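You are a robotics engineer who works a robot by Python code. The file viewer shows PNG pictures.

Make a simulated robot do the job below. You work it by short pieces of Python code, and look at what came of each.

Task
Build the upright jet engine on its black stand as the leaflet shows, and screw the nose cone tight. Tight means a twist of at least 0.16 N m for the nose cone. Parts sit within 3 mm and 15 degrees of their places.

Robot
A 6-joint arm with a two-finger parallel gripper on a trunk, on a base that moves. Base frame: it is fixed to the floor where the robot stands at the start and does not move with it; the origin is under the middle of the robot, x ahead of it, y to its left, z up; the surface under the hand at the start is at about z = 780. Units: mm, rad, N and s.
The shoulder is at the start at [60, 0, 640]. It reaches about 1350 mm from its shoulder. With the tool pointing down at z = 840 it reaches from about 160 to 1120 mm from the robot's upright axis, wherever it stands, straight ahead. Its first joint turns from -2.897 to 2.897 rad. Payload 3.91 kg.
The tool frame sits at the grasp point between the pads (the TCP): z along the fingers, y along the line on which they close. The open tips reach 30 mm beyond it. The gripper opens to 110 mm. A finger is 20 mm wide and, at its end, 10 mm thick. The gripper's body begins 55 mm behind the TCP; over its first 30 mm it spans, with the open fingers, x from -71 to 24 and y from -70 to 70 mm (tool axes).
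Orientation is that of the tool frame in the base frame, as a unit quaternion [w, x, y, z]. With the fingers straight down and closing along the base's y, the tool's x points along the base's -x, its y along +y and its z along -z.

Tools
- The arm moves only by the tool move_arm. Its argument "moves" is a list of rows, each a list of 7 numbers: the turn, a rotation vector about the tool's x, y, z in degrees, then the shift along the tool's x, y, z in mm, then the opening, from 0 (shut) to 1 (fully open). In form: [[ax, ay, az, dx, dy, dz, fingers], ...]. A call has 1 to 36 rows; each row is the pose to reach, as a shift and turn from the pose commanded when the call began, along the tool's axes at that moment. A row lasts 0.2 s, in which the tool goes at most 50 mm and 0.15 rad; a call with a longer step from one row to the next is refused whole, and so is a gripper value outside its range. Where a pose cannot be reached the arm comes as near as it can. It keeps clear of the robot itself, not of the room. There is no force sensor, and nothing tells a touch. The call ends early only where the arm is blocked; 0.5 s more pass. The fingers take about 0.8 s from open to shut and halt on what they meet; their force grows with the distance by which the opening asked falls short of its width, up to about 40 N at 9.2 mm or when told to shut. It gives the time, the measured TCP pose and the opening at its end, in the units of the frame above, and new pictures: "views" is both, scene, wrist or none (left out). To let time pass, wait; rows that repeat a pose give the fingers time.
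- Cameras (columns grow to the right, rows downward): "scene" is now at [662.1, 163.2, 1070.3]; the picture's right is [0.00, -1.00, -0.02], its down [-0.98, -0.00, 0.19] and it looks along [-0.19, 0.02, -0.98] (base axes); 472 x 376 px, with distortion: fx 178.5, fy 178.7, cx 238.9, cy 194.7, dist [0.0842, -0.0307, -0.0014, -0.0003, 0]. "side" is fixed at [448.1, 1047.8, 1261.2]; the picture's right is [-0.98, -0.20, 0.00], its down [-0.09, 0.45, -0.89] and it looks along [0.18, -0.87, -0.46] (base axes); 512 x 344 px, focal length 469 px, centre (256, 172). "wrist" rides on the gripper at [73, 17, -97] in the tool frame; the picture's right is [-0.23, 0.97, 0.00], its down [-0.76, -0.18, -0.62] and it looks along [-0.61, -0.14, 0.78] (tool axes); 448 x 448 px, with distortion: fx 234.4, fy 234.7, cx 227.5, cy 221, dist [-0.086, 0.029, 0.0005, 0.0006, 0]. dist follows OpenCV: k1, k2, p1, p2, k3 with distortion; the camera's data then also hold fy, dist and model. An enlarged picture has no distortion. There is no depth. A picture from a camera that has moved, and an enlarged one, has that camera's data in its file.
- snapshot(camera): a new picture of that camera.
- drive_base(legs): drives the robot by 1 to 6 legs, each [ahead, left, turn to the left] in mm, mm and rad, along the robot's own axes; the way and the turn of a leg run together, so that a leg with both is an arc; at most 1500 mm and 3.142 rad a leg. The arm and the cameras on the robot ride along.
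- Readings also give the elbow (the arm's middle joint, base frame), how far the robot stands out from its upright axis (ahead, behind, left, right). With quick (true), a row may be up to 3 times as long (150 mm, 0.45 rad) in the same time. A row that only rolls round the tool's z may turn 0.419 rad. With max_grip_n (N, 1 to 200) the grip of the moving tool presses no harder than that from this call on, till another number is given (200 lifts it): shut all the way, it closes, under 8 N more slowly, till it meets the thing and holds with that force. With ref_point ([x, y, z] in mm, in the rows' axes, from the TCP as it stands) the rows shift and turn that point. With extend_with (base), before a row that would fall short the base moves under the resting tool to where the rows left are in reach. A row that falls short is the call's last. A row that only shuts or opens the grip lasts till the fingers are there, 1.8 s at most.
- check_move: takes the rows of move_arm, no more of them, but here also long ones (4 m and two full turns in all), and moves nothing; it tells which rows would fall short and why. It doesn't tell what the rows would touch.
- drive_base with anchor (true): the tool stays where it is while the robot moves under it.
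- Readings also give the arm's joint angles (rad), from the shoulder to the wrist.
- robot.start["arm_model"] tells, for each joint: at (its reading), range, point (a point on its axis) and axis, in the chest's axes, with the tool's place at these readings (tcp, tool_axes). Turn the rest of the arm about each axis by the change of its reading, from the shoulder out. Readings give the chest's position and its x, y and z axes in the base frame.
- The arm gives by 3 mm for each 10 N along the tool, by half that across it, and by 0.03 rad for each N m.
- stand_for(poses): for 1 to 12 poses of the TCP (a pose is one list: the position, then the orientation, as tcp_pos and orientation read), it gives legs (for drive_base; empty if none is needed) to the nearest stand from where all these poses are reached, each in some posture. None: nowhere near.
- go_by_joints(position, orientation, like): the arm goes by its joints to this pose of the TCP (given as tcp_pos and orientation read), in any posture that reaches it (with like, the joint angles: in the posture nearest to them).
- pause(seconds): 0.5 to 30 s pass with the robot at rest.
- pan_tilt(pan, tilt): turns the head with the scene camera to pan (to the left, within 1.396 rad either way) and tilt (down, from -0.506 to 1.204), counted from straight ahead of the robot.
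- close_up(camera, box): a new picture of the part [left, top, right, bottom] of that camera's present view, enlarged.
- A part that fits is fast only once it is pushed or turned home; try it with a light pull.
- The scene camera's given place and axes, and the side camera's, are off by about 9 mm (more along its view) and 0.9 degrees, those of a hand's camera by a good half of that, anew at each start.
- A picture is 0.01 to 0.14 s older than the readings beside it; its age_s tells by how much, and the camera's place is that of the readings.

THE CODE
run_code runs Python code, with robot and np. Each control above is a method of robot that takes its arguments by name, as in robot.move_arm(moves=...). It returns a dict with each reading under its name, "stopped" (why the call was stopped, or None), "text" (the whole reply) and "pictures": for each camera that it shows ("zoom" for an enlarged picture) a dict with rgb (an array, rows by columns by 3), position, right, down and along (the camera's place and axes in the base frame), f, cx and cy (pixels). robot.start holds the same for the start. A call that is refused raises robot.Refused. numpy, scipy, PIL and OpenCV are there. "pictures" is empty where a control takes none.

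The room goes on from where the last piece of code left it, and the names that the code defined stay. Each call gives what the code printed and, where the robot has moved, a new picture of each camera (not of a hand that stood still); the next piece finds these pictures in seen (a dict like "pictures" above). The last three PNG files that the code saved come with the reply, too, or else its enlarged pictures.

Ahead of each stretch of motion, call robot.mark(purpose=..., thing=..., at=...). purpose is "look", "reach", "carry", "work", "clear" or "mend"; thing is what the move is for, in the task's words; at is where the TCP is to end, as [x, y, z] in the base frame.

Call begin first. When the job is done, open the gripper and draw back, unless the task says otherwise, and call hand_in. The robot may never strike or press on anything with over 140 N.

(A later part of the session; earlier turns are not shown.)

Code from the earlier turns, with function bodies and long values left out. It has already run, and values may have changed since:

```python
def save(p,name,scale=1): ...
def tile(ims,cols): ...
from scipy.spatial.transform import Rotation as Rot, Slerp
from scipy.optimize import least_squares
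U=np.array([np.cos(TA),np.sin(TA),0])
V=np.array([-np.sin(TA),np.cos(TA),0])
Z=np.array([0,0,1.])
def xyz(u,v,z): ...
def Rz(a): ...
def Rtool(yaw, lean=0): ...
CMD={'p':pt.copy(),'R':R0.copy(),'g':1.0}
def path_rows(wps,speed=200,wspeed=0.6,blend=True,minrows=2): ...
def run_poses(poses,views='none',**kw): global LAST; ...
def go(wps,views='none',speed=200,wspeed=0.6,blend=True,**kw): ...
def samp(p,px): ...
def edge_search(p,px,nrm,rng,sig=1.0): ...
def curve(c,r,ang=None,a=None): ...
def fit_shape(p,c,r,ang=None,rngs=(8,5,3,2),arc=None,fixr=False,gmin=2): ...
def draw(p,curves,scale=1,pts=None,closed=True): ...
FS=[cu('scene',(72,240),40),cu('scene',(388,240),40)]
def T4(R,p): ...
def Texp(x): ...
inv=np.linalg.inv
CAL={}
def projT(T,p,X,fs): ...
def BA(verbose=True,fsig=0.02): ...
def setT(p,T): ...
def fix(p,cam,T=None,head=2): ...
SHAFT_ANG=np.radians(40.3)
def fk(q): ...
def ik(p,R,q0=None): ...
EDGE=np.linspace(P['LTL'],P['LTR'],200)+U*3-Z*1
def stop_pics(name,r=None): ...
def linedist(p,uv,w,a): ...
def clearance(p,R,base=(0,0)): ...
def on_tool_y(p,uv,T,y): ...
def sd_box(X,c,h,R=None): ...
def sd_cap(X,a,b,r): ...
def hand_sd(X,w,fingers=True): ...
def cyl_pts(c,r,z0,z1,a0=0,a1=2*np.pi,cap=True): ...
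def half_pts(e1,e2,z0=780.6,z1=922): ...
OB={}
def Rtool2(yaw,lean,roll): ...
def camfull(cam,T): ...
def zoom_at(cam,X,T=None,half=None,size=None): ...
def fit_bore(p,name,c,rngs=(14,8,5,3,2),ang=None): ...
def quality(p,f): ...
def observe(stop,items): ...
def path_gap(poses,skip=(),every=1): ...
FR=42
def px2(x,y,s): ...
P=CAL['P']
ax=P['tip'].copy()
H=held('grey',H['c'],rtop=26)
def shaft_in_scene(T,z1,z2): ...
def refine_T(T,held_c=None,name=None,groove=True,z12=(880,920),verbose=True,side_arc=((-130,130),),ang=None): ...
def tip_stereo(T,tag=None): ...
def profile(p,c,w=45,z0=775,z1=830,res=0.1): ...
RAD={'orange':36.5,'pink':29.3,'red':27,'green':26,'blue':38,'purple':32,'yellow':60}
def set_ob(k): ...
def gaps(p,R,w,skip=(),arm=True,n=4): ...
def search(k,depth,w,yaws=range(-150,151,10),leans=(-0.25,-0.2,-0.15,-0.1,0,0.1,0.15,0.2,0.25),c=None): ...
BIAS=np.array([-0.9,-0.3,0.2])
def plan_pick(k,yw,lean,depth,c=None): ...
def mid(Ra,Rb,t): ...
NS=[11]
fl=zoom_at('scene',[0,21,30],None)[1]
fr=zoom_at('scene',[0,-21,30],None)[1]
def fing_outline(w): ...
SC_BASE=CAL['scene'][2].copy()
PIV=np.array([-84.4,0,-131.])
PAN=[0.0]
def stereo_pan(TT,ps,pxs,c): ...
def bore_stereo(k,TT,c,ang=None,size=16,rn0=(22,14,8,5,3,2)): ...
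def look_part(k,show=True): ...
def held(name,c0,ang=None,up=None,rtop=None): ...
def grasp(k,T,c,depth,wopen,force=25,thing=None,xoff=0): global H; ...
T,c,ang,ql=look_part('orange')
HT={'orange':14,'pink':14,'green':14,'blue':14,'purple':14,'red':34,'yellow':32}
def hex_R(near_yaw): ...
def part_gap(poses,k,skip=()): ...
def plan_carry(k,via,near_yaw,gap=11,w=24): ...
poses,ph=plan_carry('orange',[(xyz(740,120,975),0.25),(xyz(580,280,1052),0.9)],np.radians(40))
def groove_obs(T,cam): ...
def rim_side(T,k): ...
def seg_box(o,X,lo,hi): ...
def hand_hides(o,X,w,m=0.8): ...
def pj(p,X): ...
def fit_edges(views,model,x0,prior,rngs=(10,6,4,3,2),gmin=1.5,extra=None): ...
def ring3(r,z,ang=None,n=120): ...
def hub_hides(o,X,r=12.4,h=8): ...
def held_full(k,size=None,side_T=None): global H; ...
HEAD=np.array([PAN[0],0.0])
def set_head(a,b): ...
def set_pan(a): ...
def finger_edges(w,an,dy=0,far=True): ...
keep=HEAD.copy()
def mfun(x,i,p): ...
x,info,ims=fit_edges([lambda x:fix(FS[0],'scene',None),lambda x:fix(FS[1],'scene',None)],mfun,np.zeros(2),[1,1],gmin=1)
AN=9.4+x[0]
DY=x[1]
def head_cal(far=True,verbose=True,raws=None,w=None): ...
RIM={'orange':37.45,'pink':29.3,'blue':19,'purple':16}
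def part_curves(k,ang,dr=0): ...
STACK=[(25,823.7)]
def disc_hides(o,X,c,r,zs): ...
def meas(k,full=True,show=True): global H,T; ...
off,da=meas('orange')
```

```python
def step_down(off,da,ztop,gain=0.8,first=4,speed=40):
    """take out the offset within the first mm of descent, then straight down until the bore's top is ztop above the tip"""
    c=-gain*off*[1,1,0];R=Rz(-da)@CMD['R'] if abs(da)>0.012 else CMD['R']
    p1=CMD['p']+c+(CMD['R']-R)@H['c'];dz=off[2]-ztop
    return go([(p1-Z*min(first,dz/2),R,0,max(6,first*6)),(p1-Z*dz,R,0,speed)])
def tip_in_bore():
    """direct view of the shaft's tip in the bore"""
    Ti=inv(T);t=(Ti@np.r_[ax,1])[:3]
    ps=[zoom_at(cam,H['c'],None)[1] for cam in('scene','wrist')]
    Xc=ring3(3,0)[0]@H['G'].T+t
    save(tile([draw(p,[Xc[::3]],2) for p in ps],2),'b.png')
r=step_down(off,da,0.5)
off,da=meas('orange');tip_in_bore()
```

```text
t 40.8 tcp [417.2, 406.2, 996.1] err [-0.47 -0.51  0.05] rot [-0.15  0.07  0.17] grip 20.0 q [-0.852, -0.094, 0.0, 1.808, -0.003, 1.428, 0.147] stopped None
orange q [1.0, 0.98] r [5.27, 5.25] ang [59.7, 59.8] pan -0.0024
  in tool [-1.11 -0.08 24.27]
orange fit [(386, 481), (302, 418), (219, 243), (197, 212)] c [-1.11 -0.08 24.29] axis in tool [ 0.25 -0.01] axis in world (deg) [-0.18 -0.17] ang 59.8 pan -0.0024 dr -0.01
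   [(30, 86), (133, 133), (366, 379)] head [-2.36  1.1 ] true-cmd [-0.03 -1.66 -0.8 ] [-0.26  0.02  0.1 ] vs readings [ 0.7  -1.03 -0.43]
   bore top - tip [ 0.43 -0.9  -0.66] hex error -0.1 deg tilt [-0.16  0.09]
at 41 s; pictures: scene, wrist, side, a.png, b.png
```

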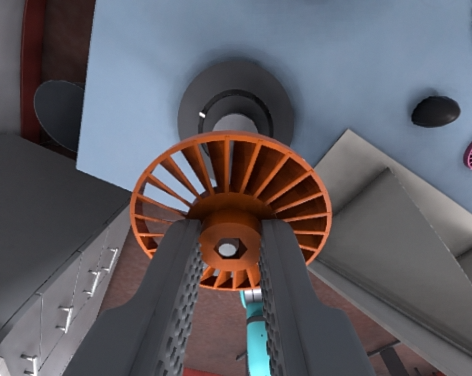

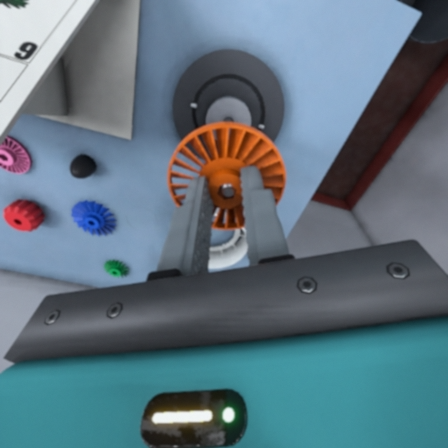

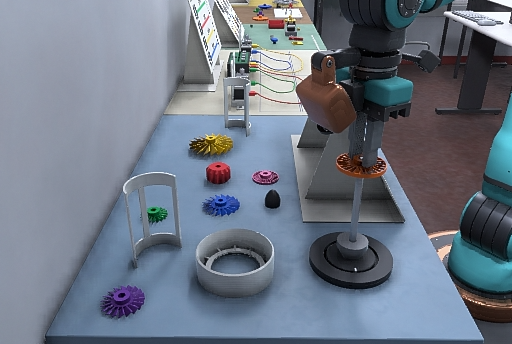

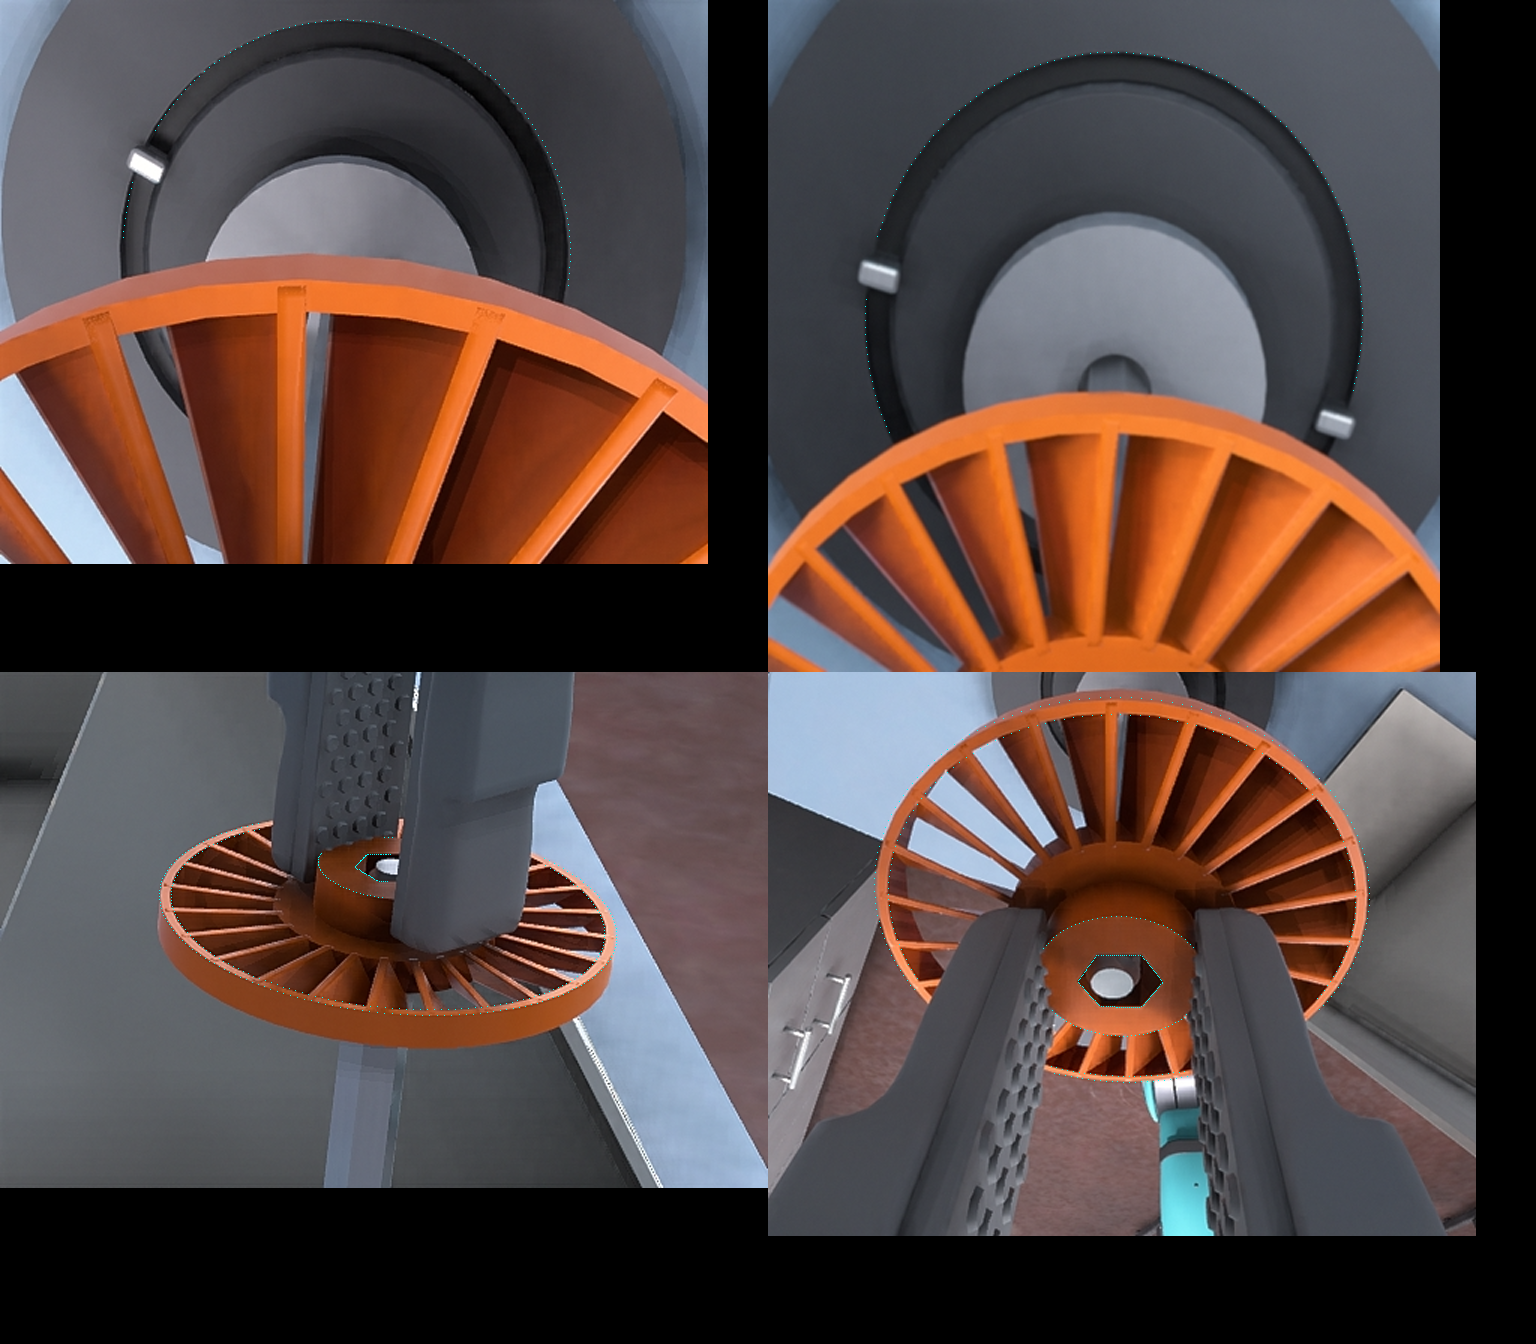

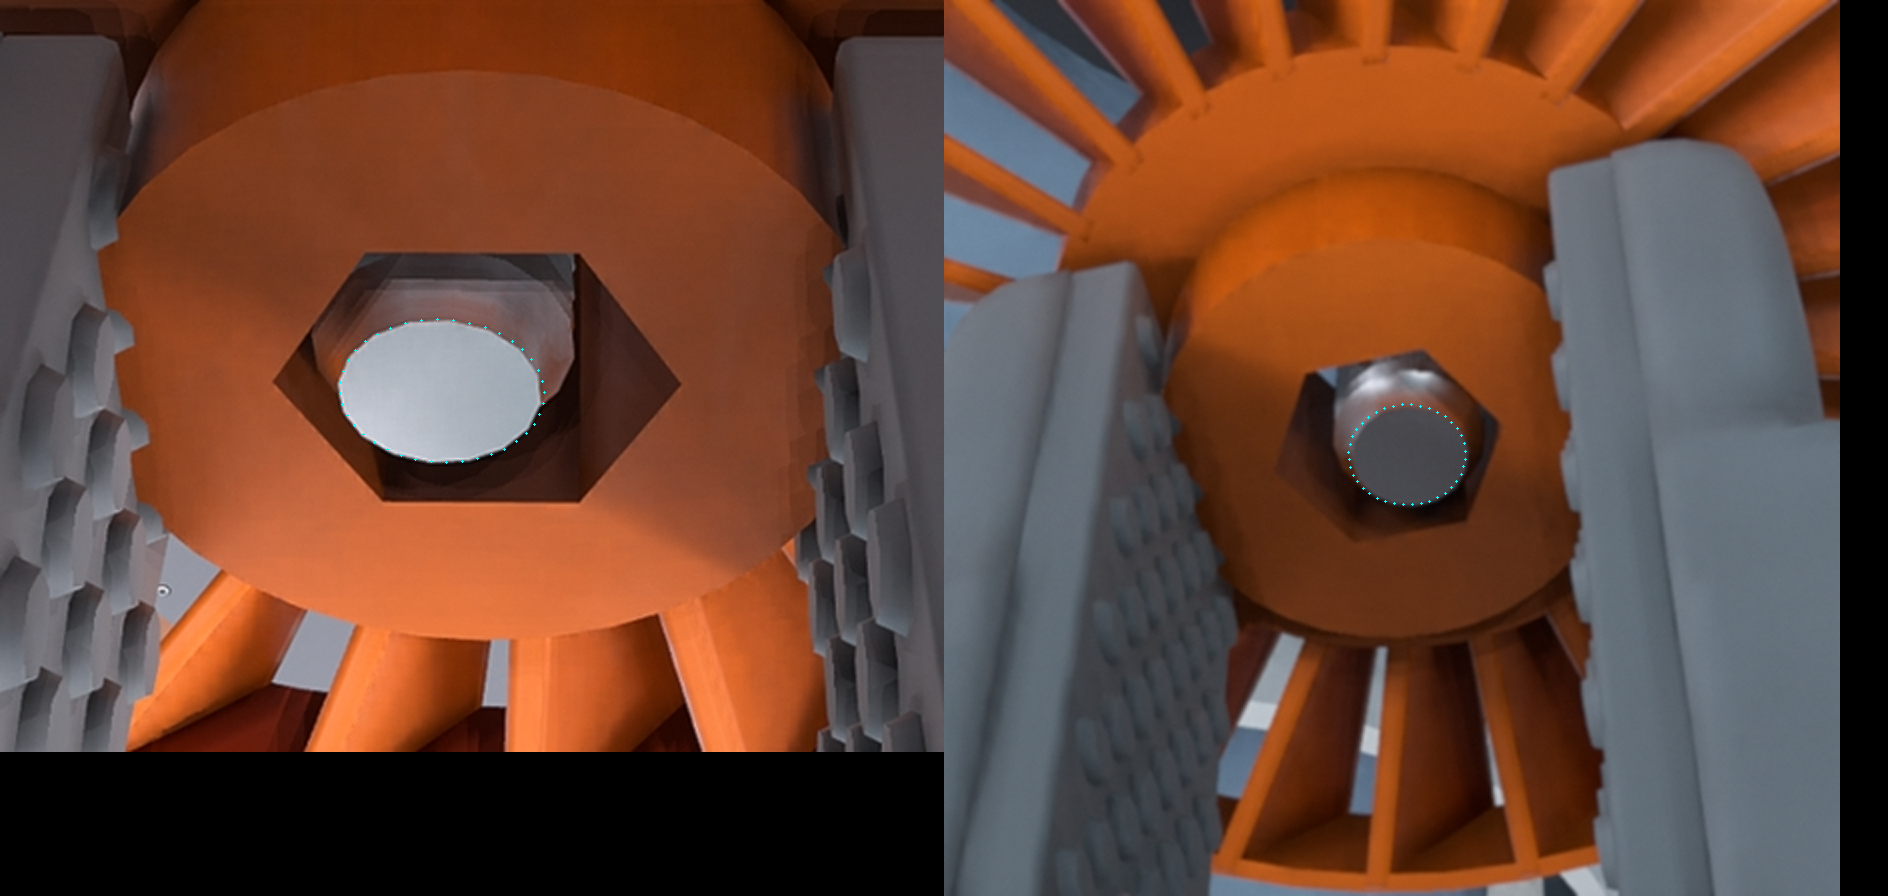

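```python
r=step_down(off,da,-14,gain=1.1,first=0.6,speed=20)
off,da=meas('orange')
```

```text
t 42.6 tcp [416.3, 406.6, 983.9] err [-0.89 -1.1   1.2 ] rot [-0.18 -0.19  0.02] grip 20.0 q [-0.855, -0.094, 0.0, 1.829, -0.007, 1.403, 0.15] stopped None
orange q [0.48, 0.48] r [5.34, 5.19] ang [0.9, 59.8] pan -0.0075
  in tool [-0.69  1.03 23.62]
orange fit [(340, 457), (271, 397), (188, 226), (171, 192)] c [-1.13 -0.08 24.28] axis in tool [ 0.32 -0.04] axis in world (deg) [-0.21 -0.24] ang -0.0 pan -0.0024 dr 0.00
   [(30, 86), (132, 132), (365, 379)] head [-2.39  1.1 ] true-cmd [-0.48 -1.43  0.75] [-0.21 -0.19  0.05] vs readings [-0.01 -0.76 -0.03]
   bore top - tip [ -0.39   0.36 -12.44] hex error 0.0 deg tilt [-0.41 -0.03]
at 43 s; pictures: scene, wrist, side, a.png
```

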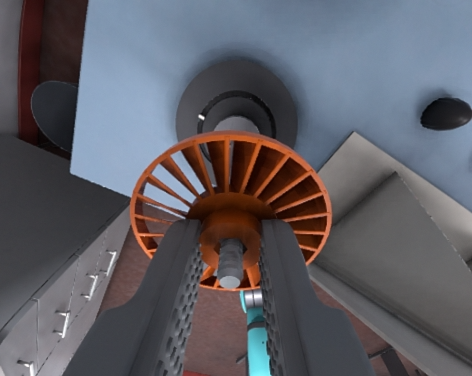

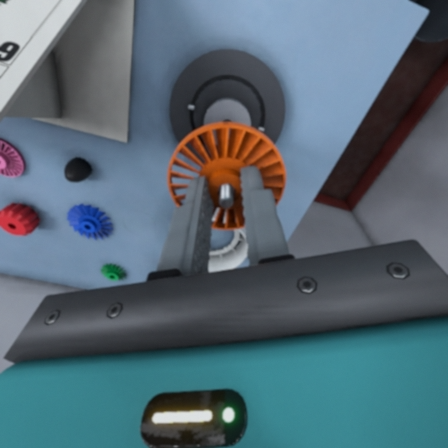

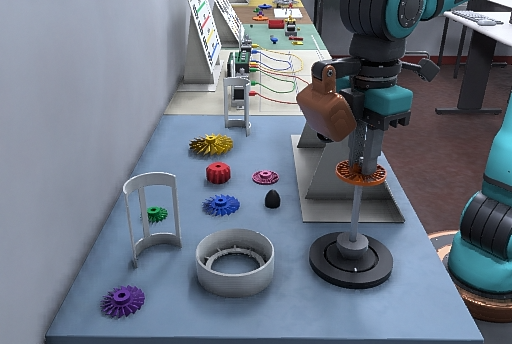

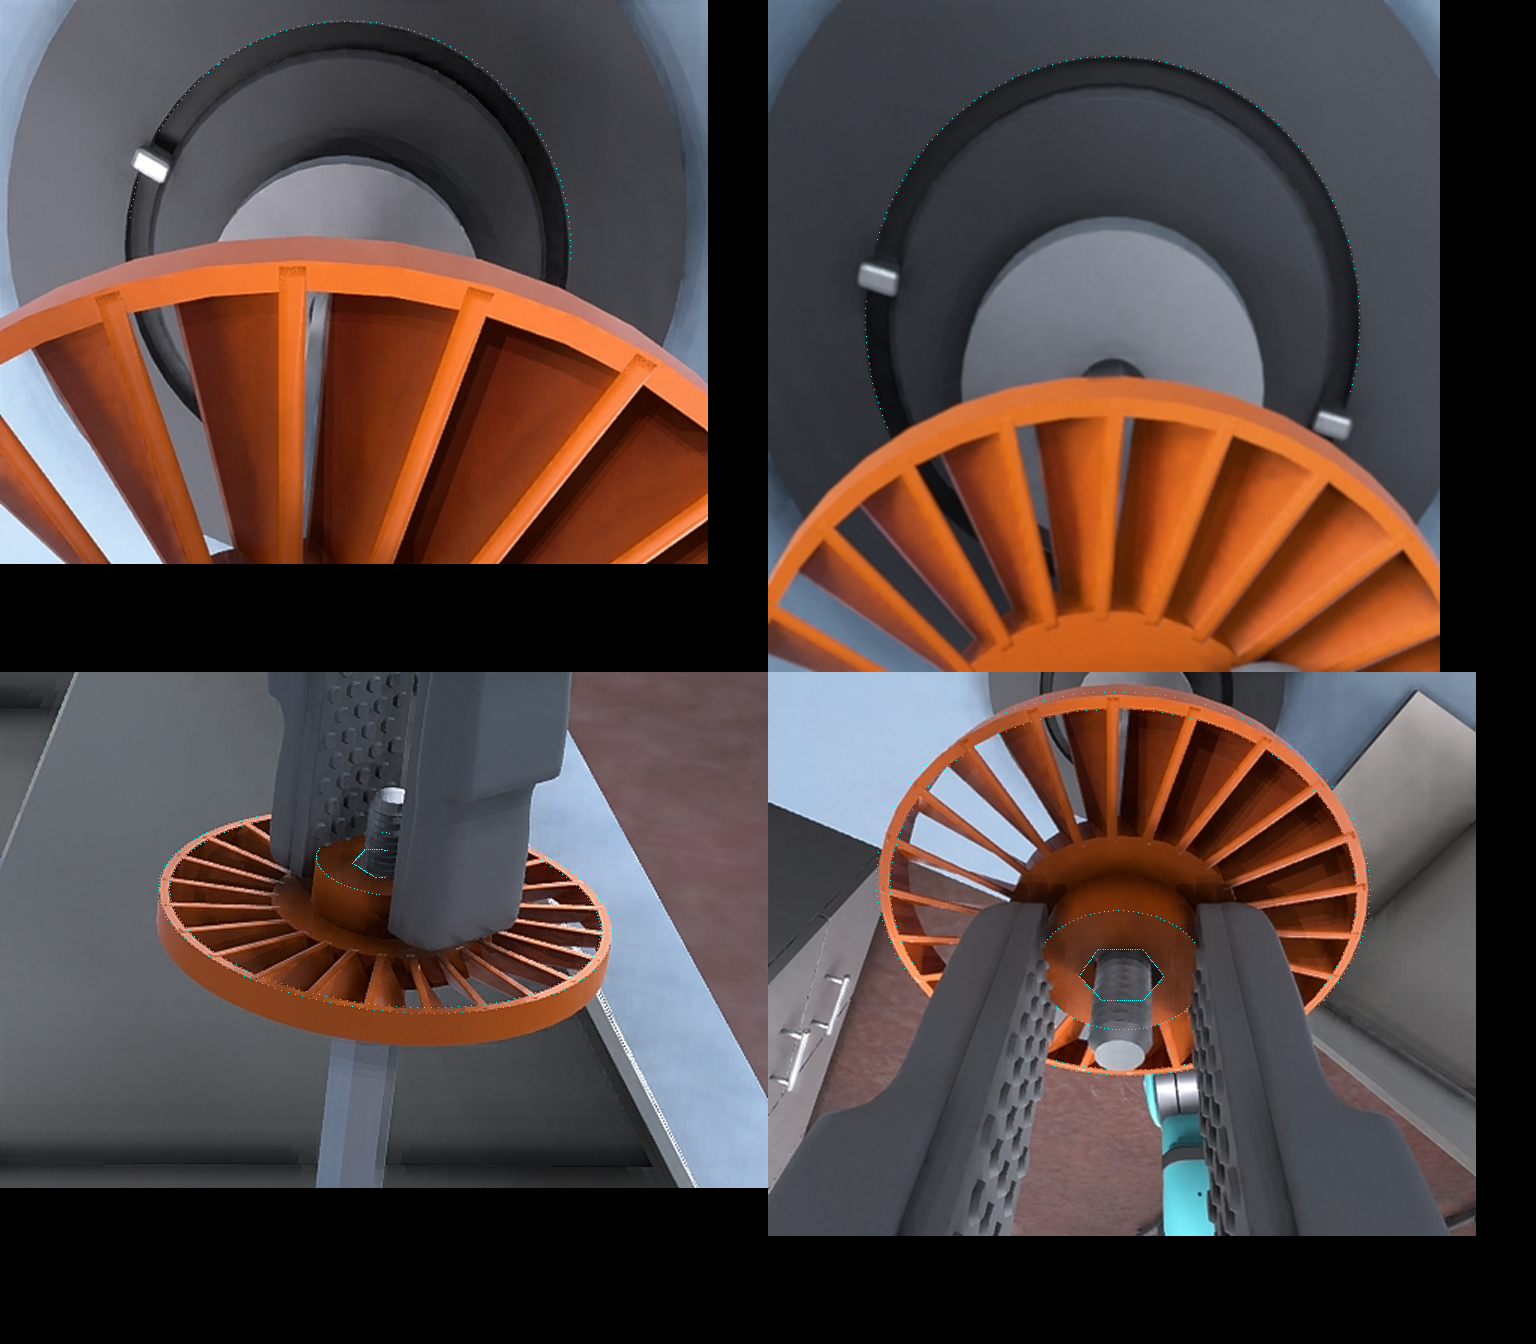

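```python
def seat_check(k,ztop,name='b.png'):
    zs=zoom_at('side',ax*[1,1,0]+Z*(ztop-10),half=43)[1];samp(zs,np.zeros((1,2)))
    X,Tn=part_curves(k,SHAFT_ANG)
    def m(x,i,p):
        Xw=X+ax*[1,1,0]+[x[0],0,ztop+x[1]]
        return Xw,Tn,None if p is None else ~hub_hides(p['position']-ax*[1,1,0]-Z*ztop,X)&((X[:,1]>0)|(abs(X[:,0])>7))
    x,info,ims=fit_edges([lambda x:zs],m,np.zeros(2),[1,3],rngs=(10,6,3,2))
    print(k,'top at %.1f (expected %.1f), sideways %.1f'%(ztop+x[1],ztop,x[0]),info);save(ims[0],name,1.3);return ztop+x[1]
p=CMD['p']+[0.25,-0.2,-60]
r=go([(p,CMD['R'],0,50)])
if not r['stopped'] and abs(r['tcp_pos'][2]-p[2])<3:
    robot.mark(purpose='clear',thing='orange turbine wheel',at=p.tolist())
    r=run_poses([(p,CMD['R'],0.31)])
    seat_check('orange',837.7)
```

```text
t 44.9 tcp [415.9, 406.4, 924.1] err [-1.54 -1.1   1.4 ] rot [-0.18 -0.19  0.02] grip 20.0 q [-0.855, -0.08, 0.0, 1.925, -0.007, 1.293, 0.152] stopped None
t 45.7 tcp [415.3, 406.6, 922.5] err [-2.14 -0.9  -0.2 ] rot [-0.22 -0.08  0.17] grip 33.9 q [-0.855, -0.08, 0.0, 1.929, -0.005, 1.292, 0.15] stopped None
orange top at 837.7 (expected 837.7), sideways -0.0 [(513, 518)]
at 46 s; pictures: scene, wrist, side, b.png
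```

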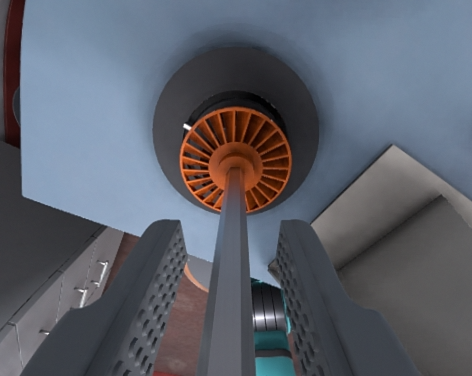

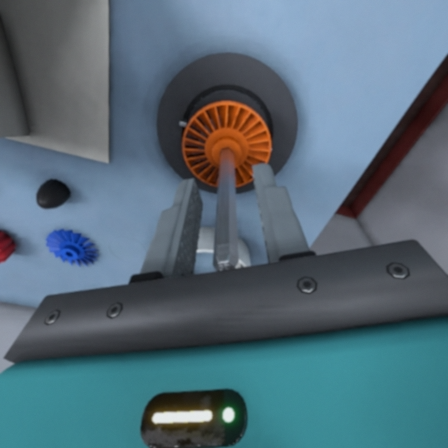

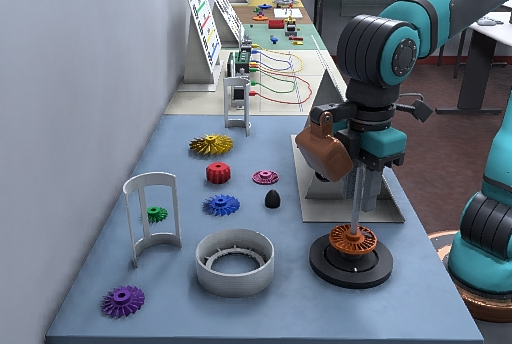

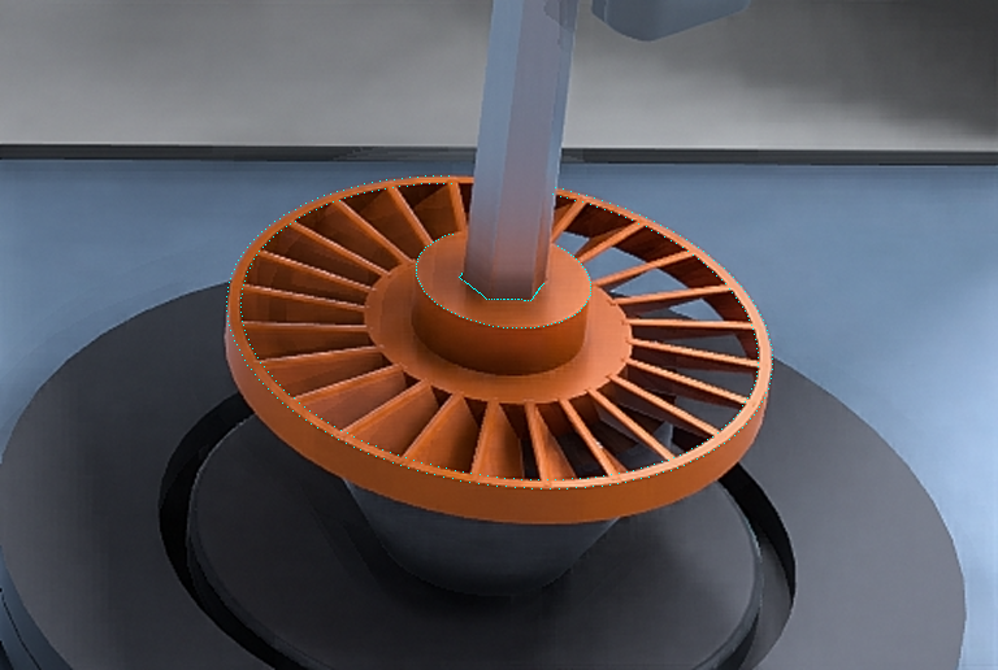

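```python
STACK.append((37.5,829.7));OB['stack']=cyl_pts(ax,37.5,793,838)
def side_check(k):
    zs=zoom_at('side',P[k])[1];f=fit_bore(zs,k,P[k],(8,5,3,2));print(k,'side check: moved',f['c']-P[k],'q %.2f'%quality(zs,f),None if f['ang'] is None else np.degrees(f['ang']))
side_check('pink')
for l in(-0.2,-0.25,-0.28,-0.32):
    R=Rtool(np.radians(22),l);p=P['pink']-R@(np.array([-2.5,0,30])+R.T@Z*5);print(l,gaps(p,R,40,skip=('pink',)))
Rg=Rtool(np.radians(22),-0.28);pg=P['pink']-Rg@(np.array([-2.5,0,30])+Rg.T@Z*5)
Ra=CMD['R'];g=40/110
wps=[(CMD['p']+Z*85+U*10+V*6,Ra,0.34,160),(xyz(625,265,1020),mid(Ra,Rg,0.6),g),(xyz(650,60,915),Rg,g),(pg+Z*45-BIAS,Rg,g,130),(pg+Z*17-BIAS,Rg,g,60)]
poses=path_rows(wps,220,0.65);print(len(poses),path_gap(poses))
```

```text
pink side check: moved [-0.01 -0.03  0.  ] q 0.93 22.882800655153602
-0.2 {'leaflet/forearm': 4.9, 'red/head': 19.9, 'nose/finger': 53.9, 'blue/head': 56.1}
-0.25 {'leaflet/forearm': 7.9, 'red/head': 15.9, 'blue/head': 52.2, 'nose/finger': 53.9}
-0.28 {'leaflet/forearm': 9.5, 'red/head': 13.4, 'blue/head': 49.9, 'nose/finger': 53.9}
-0.32 {'red/head': 10.1, 'leaflet/forearm': 11.3, 'blue/head': 46.8, 'nose/finger': 53.9}
18 [('shaft/finger', (9.0, 3)), ('pink/finger', (13.6, 17)), ('shaft/body', (14.5, 0)), ('leaflet/forearm', (19.9, 17)), ('red/head', (30.2, 17))]
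at 46 s; pictures: 282_zoom.png
```

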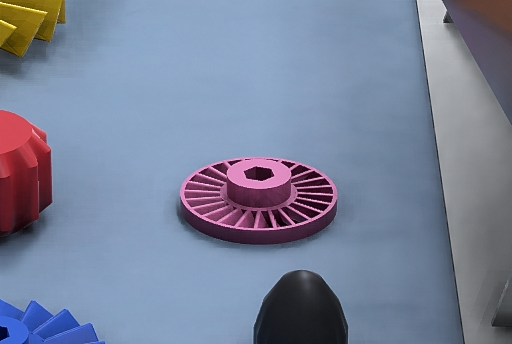

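```python
robot.mark(purpose='reach',thing='pink turbine wheel',at=pg.tolist())
r=run_poses(poses)
head_cal()
T,c,ang,ql=look_part('pink')
def forearm_check(T,name='b.png'):
    q=LAST['joint angles'];_,_,J=fk(q);a=J[4][1]/np.linalg.norm(J[4][1]);wt=T[:3,3]-T[:3,2]*205;n=(Z-a*a[2])/np.linalg.norm(Z-a*a[2])
    t=np.clip((EDGE-wt)@a,-520,0);i=np.linalg.norm(EDGE-wt-t[:,None]*a,axis=1).argmin()
    zf=zoom_at('side',EDGE[i],half=70)[1]
    save(draw(zf,[[wt-a*t-FR*n for t in range(60,300,3)],[EDGE[i]+Z*k for k in np.arange(-3,0.1,.5)]],2.5),name);print('forearm gap',clearance(T[:3,3],T[:3,:3])[0]-FR)
forearm_check(T)
save(zoom_at('side',P['pink']+U*45+Z*30,half=55)[1],'c.png',2)
```

```text
t 49.7 tcp [613.5, 147.4, 835.2] err [-1.02 -1.8   0.23] rot [-0.17  0.08  0.03] grip 40.1 q [-0.272, 0.108, 0.0, 1.899, -0.033, 1.41, -0.101] stopped None
head pan -0.0007 tilt 0.0003 dy 0.41 [(40, 40), (40, 40)]
pink q [1.0, 1.0] r [5.28, 5.24] ang [22.1, 21.7] pan 0.0000
  seen - model [-0.08  0.6  -0.29] in tool [-6.79  1.73 41.44]
forearm gap 19.5
at 50 s; pictures: scene, wrist, side, a.png, b.png, c.png
```

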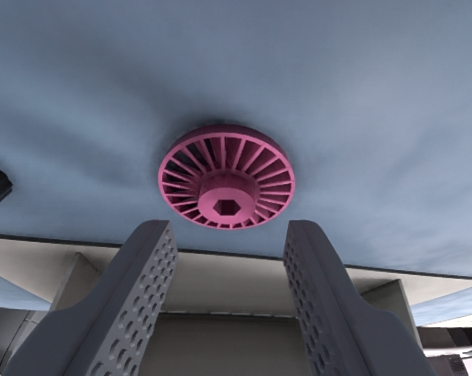

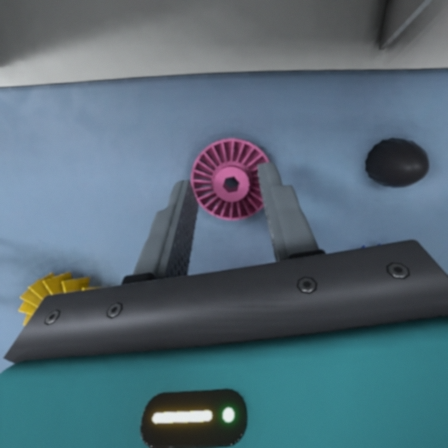

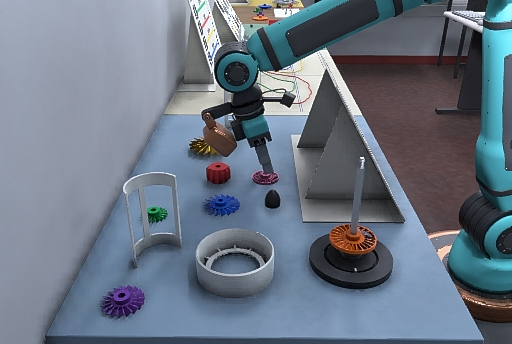

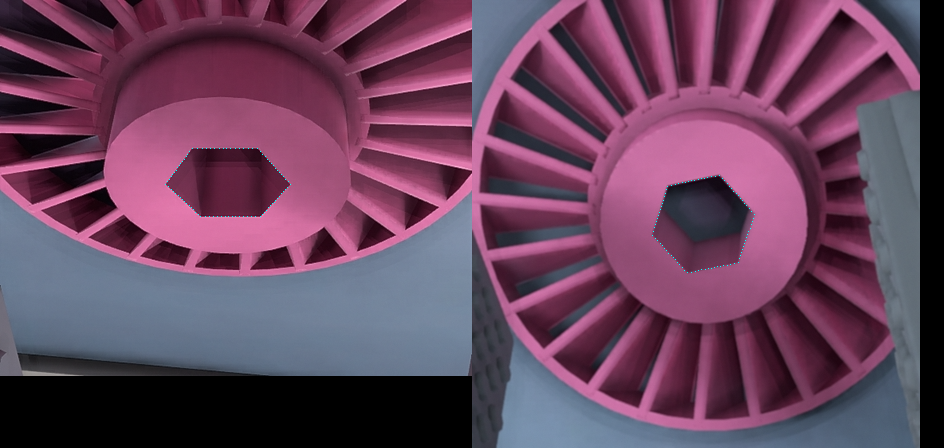

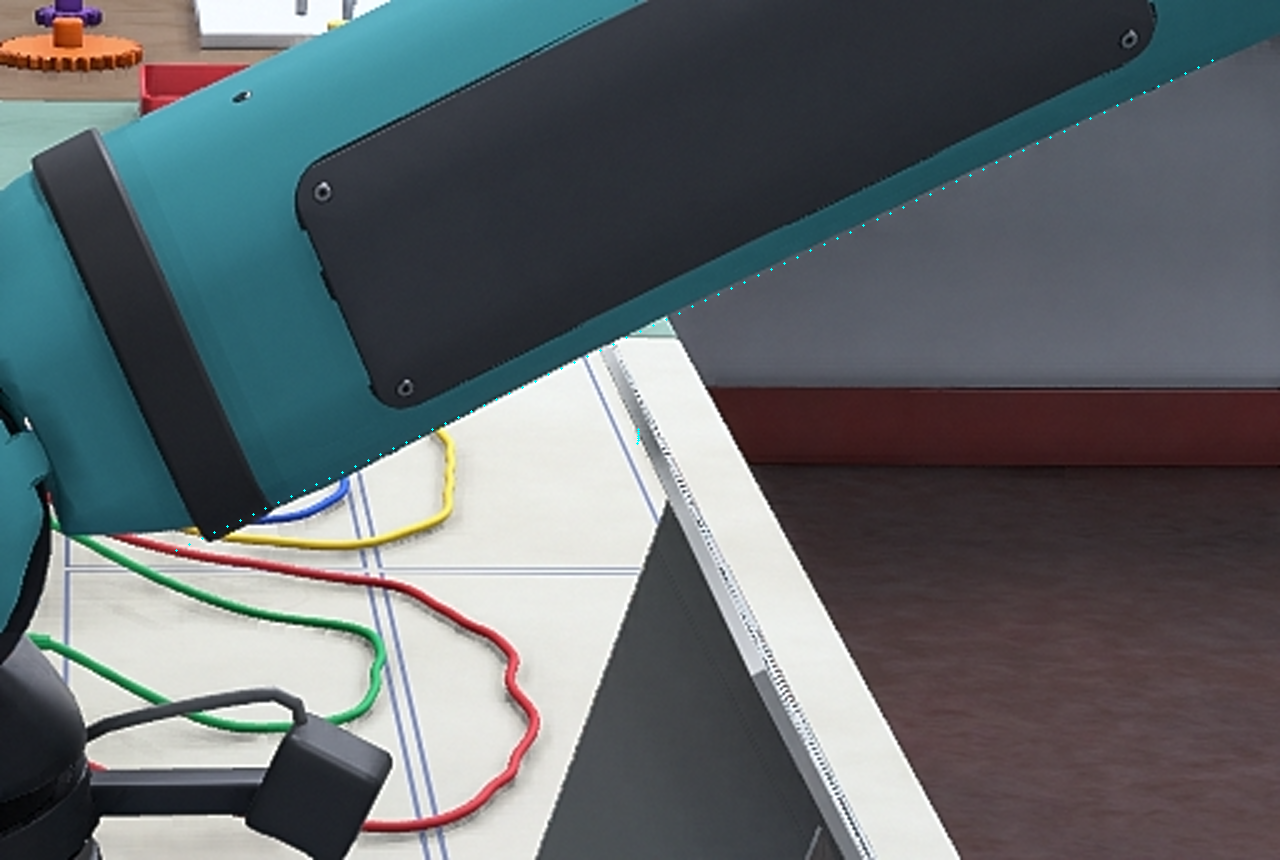

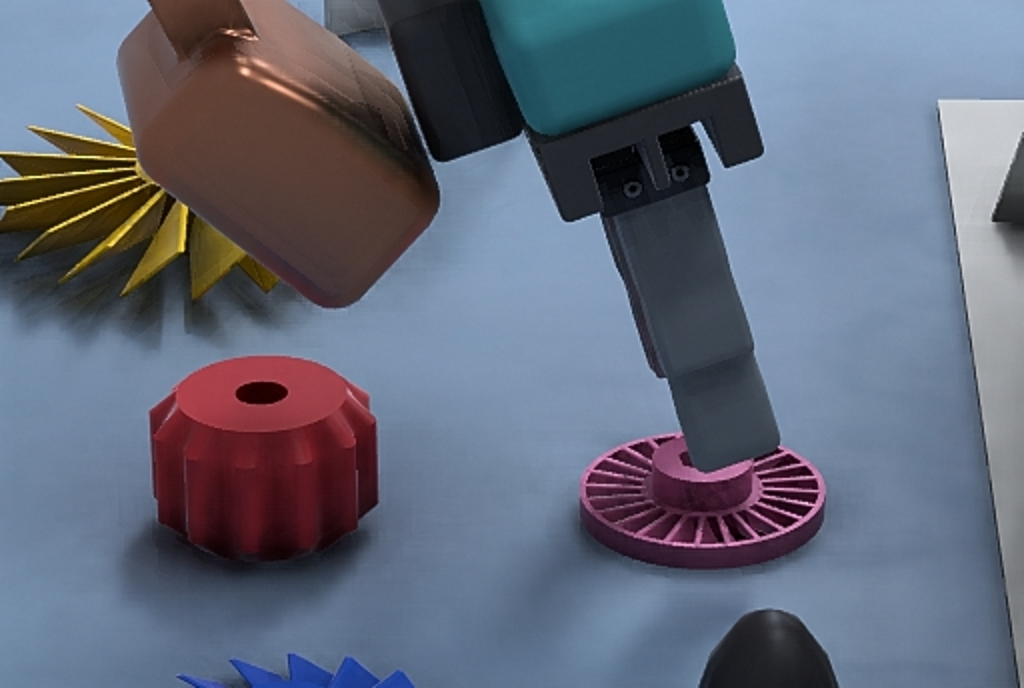

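```python
pg=grasp('pink',T,c,5.2,34,thing='pink turbine wheel',xoff=-2.5)
head_cal(far=False);held_full('pink');save(tile(H['ims'],2),'a.png')
poses,ph=plan_carry('pink',[(xyz(650,110,975),0.3),(xyz(590,280,1055),0.9)],np.radians(40))
```

```text
t 52.4 tcp [615.1, 150.7, 819.2] err [ 0.34 -0.46  1.61] rot [-0.26 -0.05  0.04] grip 20.2 q [-0.278, 0.12, 0.0, 1.918, -0.033, 1.377, -0.096] stopped None
pink q [1.0, 0.98] r [5.26, 5.23] ang [59.8, 59.3] pan -0.0003
  in tool [-0.07 -0.05 24.81]
head pan -0.0003 tilt 0.0003 dy -0.00 [(20, 20), (14, 17)]
pink fit [(314, 399), (328, 418), (197, 200), (181, 239)] c [-0.07 -0.07 24.81] axis in tool [16.04 -0.22] axis in world (deg) [-0.12 -0.28] ang 59.5 pan -0.0001 dr 0.04
19 [('leaflet/forearm', (13.1, 0)), ('red/head', (18.5, 0)), ('shaft/finger', (19.0, 18)), ('blue/head', (52.9, 0)), ('leaflet/wcam', (55.6, 4))] [('shaft', (11.0, 18)), ('red', (46.2, 1)), ('nose', (54.7, 2)), ('leaflet', (73.1, 10))]
at 52 s; pictures: scene, wrist, side, a.png
```

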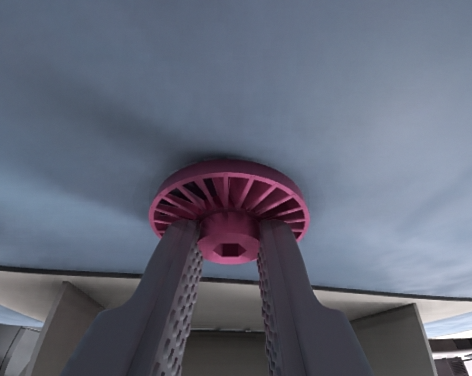

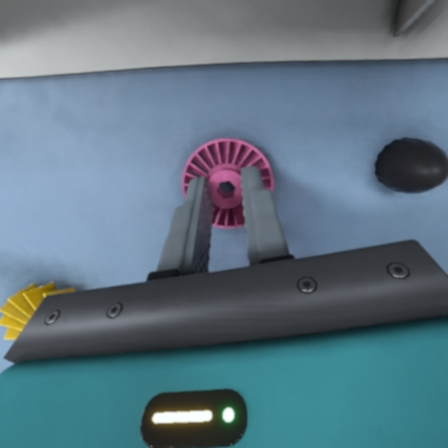

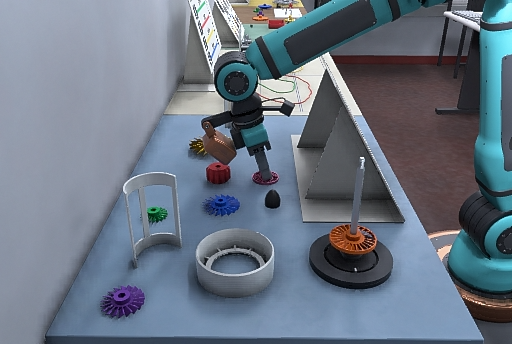

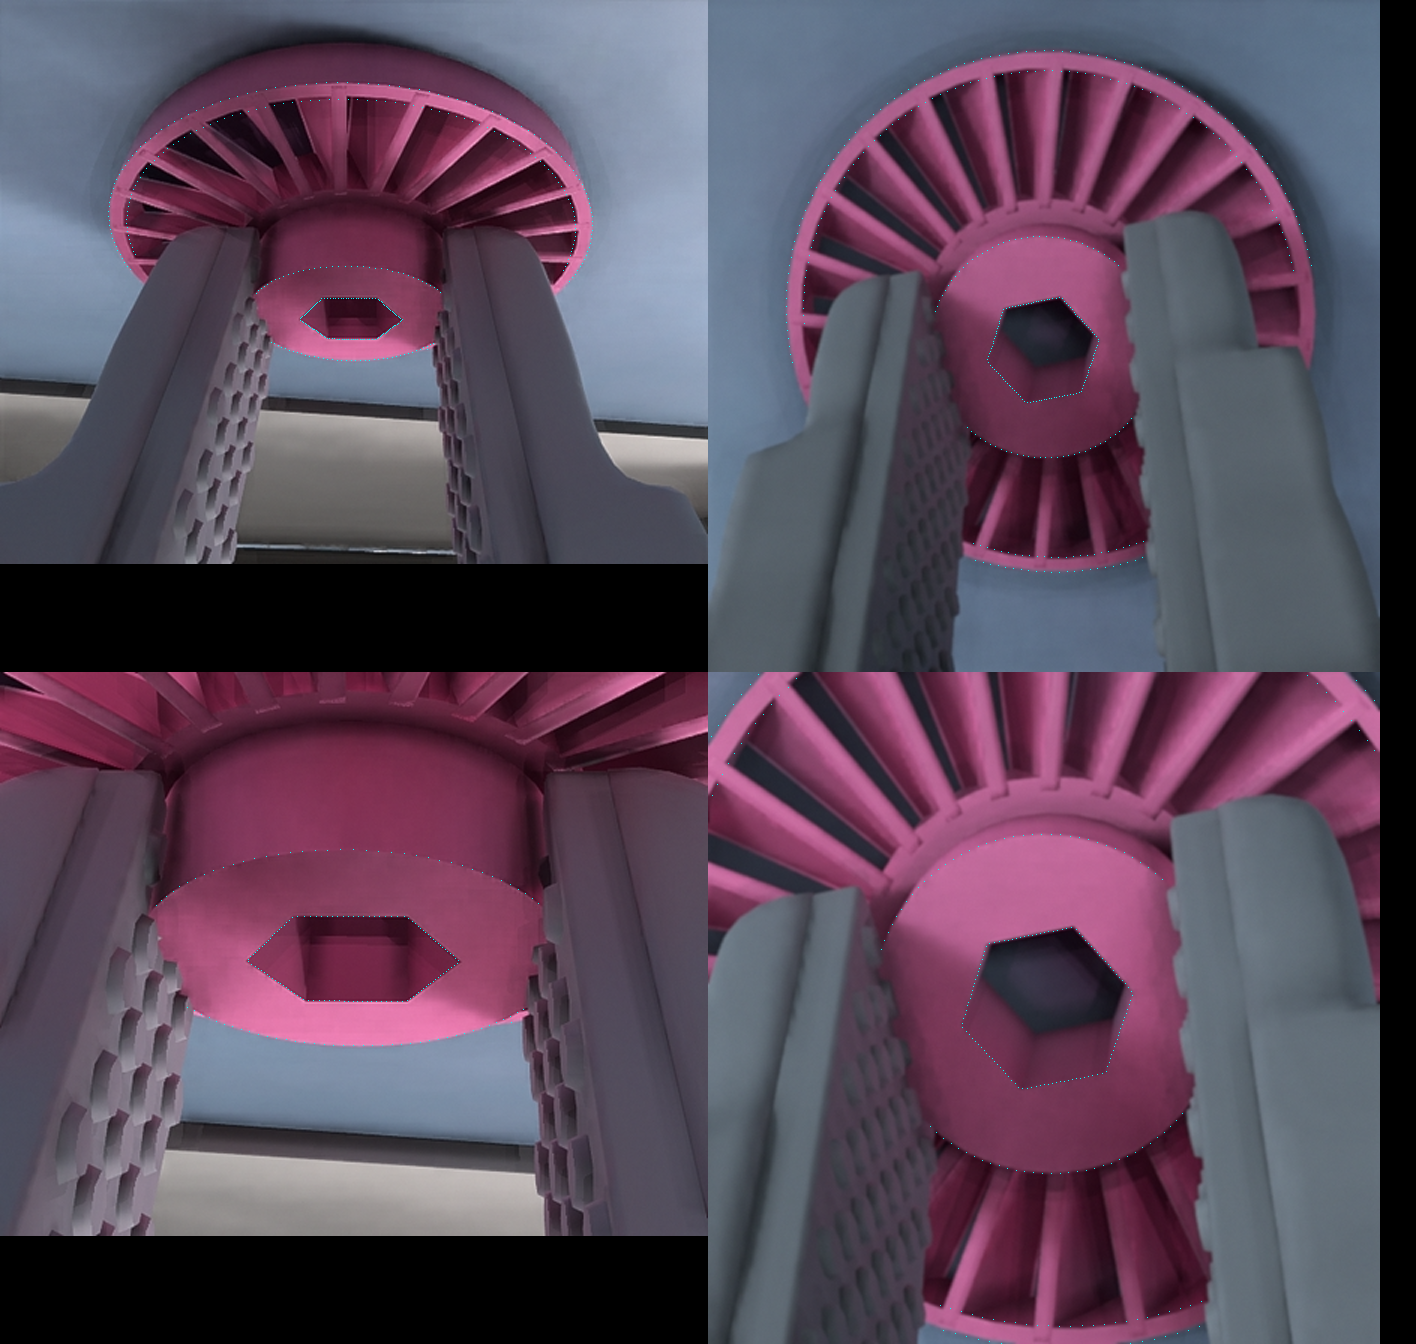

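```python
ESTAND=np.array([-0.6,-1.1,0.4])
poses,ph=plan_carry('pink',[(xyz(650,110,975),0.3),(xyz(590,280,1055),0.9)],np.radians(40))
robot.mark(purpose='carry',thing='pink turbine wheel',at=(ph-Z*98).tolist())
r=run_poses(poses)
off,da=meas('pink')
```

```text
19 [('leaflet/forearm', (13.1, 0)), ('red/head', (18.5, 0)), ('shaft/finger', (19.0, 18)), ('blue/head', (53.0, 0)), ('leaflet/wcam', (55.6, 4))] [('shaft', (11.1, 18)), ('red', (46.2, 1)), ('nose', (54.7, 2)), ('leaflet', (73.1, 10))]
t 56.6 tcp [423.3, 412.0, 1020.5] err [-0.48 -0.09  0.43] rot [-0.11  0.09 -0.29] grip 20.2 q [-0.836, 0.012, 0.0, 1.665, 0.035, 1.742, 0.129] stopped None
pink q [1.0, 0.89] r [5.27, 5.24] ang [59.9, 59.1] pan -0.0025
  in tool [-0.09 -0.04 24.78]
pink fit [(265, 403), (299, 389), (197, 201), (201, 223)] c [-0.09 -0.06 24.8 ] axis in tool [15.99 -0.29] axis in world (deg) [ 0.07 -0.33] ang 59.4 pan -0.0024 dr 0.20
   [(12, 45), (110, 111), (275, 318)] head [-2.42  0.56] true-cmd [ 0.2  -0.57  0.54] [-0.22  0.06 -0.22] vs readings [ 0.65 -0.05  0.42]
   bore top - tip [ 0.76  0.48 25.17] hex error -0.4 deg tilt [ 0.14 -0.1 ]
at 57 s; pictures: scene, wrist, side, a.png
```

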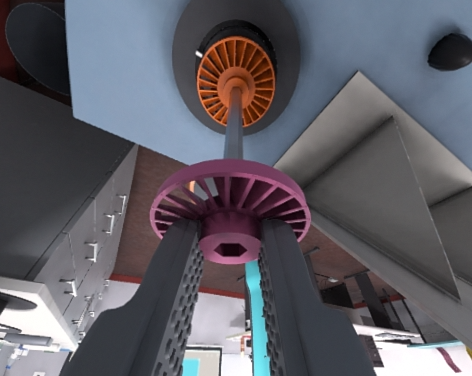

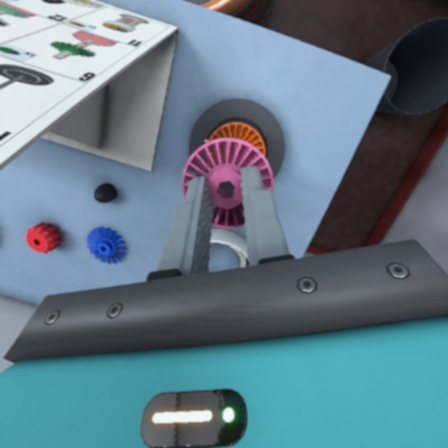

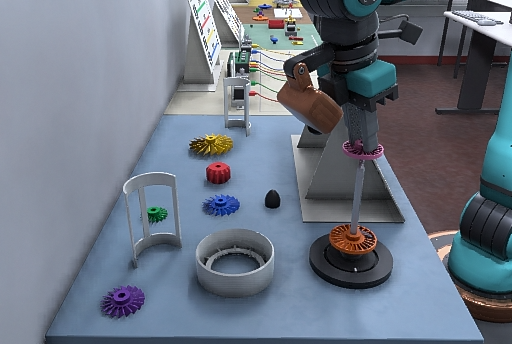

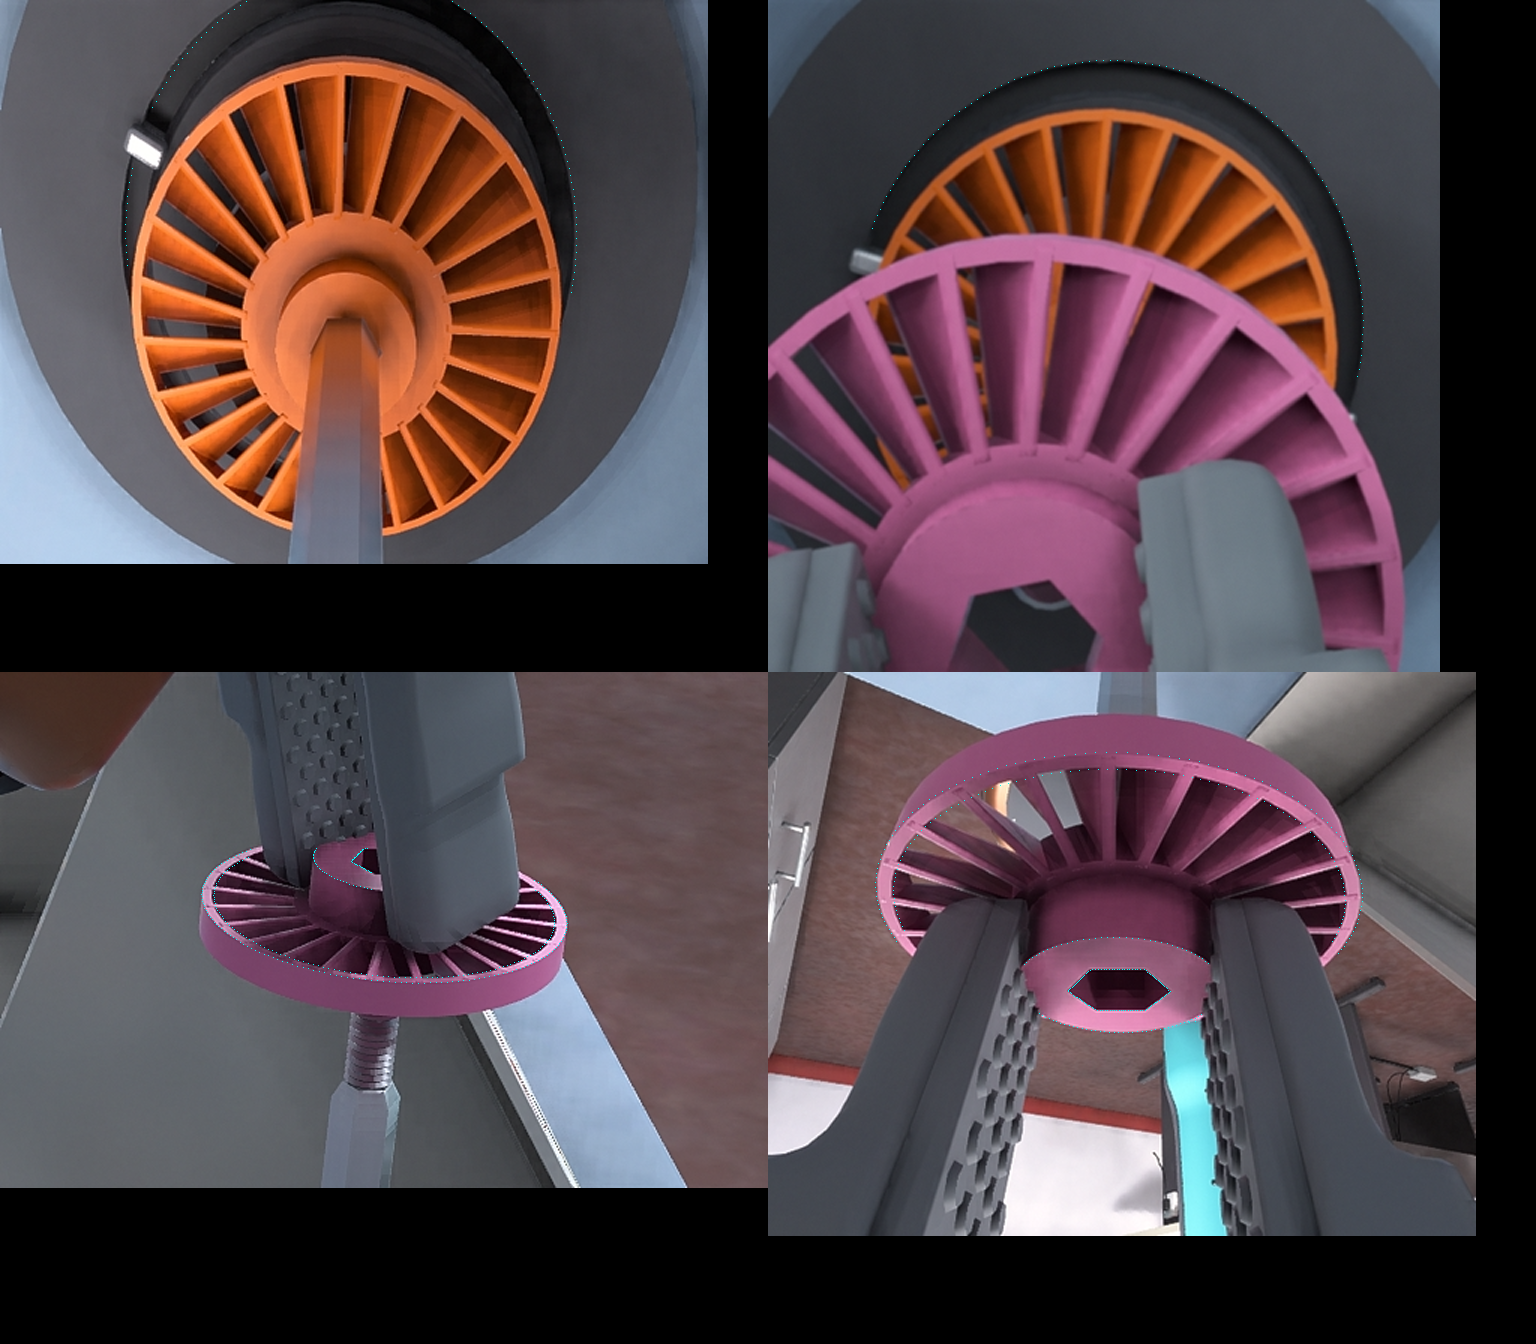

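```python
r=step_down(off,da,0.5,gain=0.55)
off,da=meas('pink')
```

```text
t 58.3 tcp [423.3, 411.4, 996.4] err [-0.06 -0.43  1.  ] rot [-0.22  0.05 -0.27] grip 20.2 q [-0.836, 0.012, 0.0, 1.709, 0.035, 1.696, 0.129] stopped None
pink q [0.95, 1.0] r [5.28, 5.24] ang [59.7, 59.6] pan -0.0023
  in tool [-0.07 -0.08 24.83]
pink fit [(257, 402), (317, 403), (188, 192), (220, 231)] c [-0.07 -0.07 24.82] axis in tool [15.99 -0.29] axis in world (deg) [ 0.06 -0.33] ang 59.7 pan -0.0023 dr 0.20
   [(19, 44), (110, 111), (278, 320)] head [-2.34  0.5 ] true-cmd [-0.33 -0.6   1.09] [-0.22  0.05 -0.2 ] vs readings [ 0.32 -0.04  0.77]
   bore top - tip [-0.19  0.17  1.03] hex error -0.1 deg tilt [ 0.12 -0.11]
at 58 s; pictures: scene, wrist, side, a.png
```

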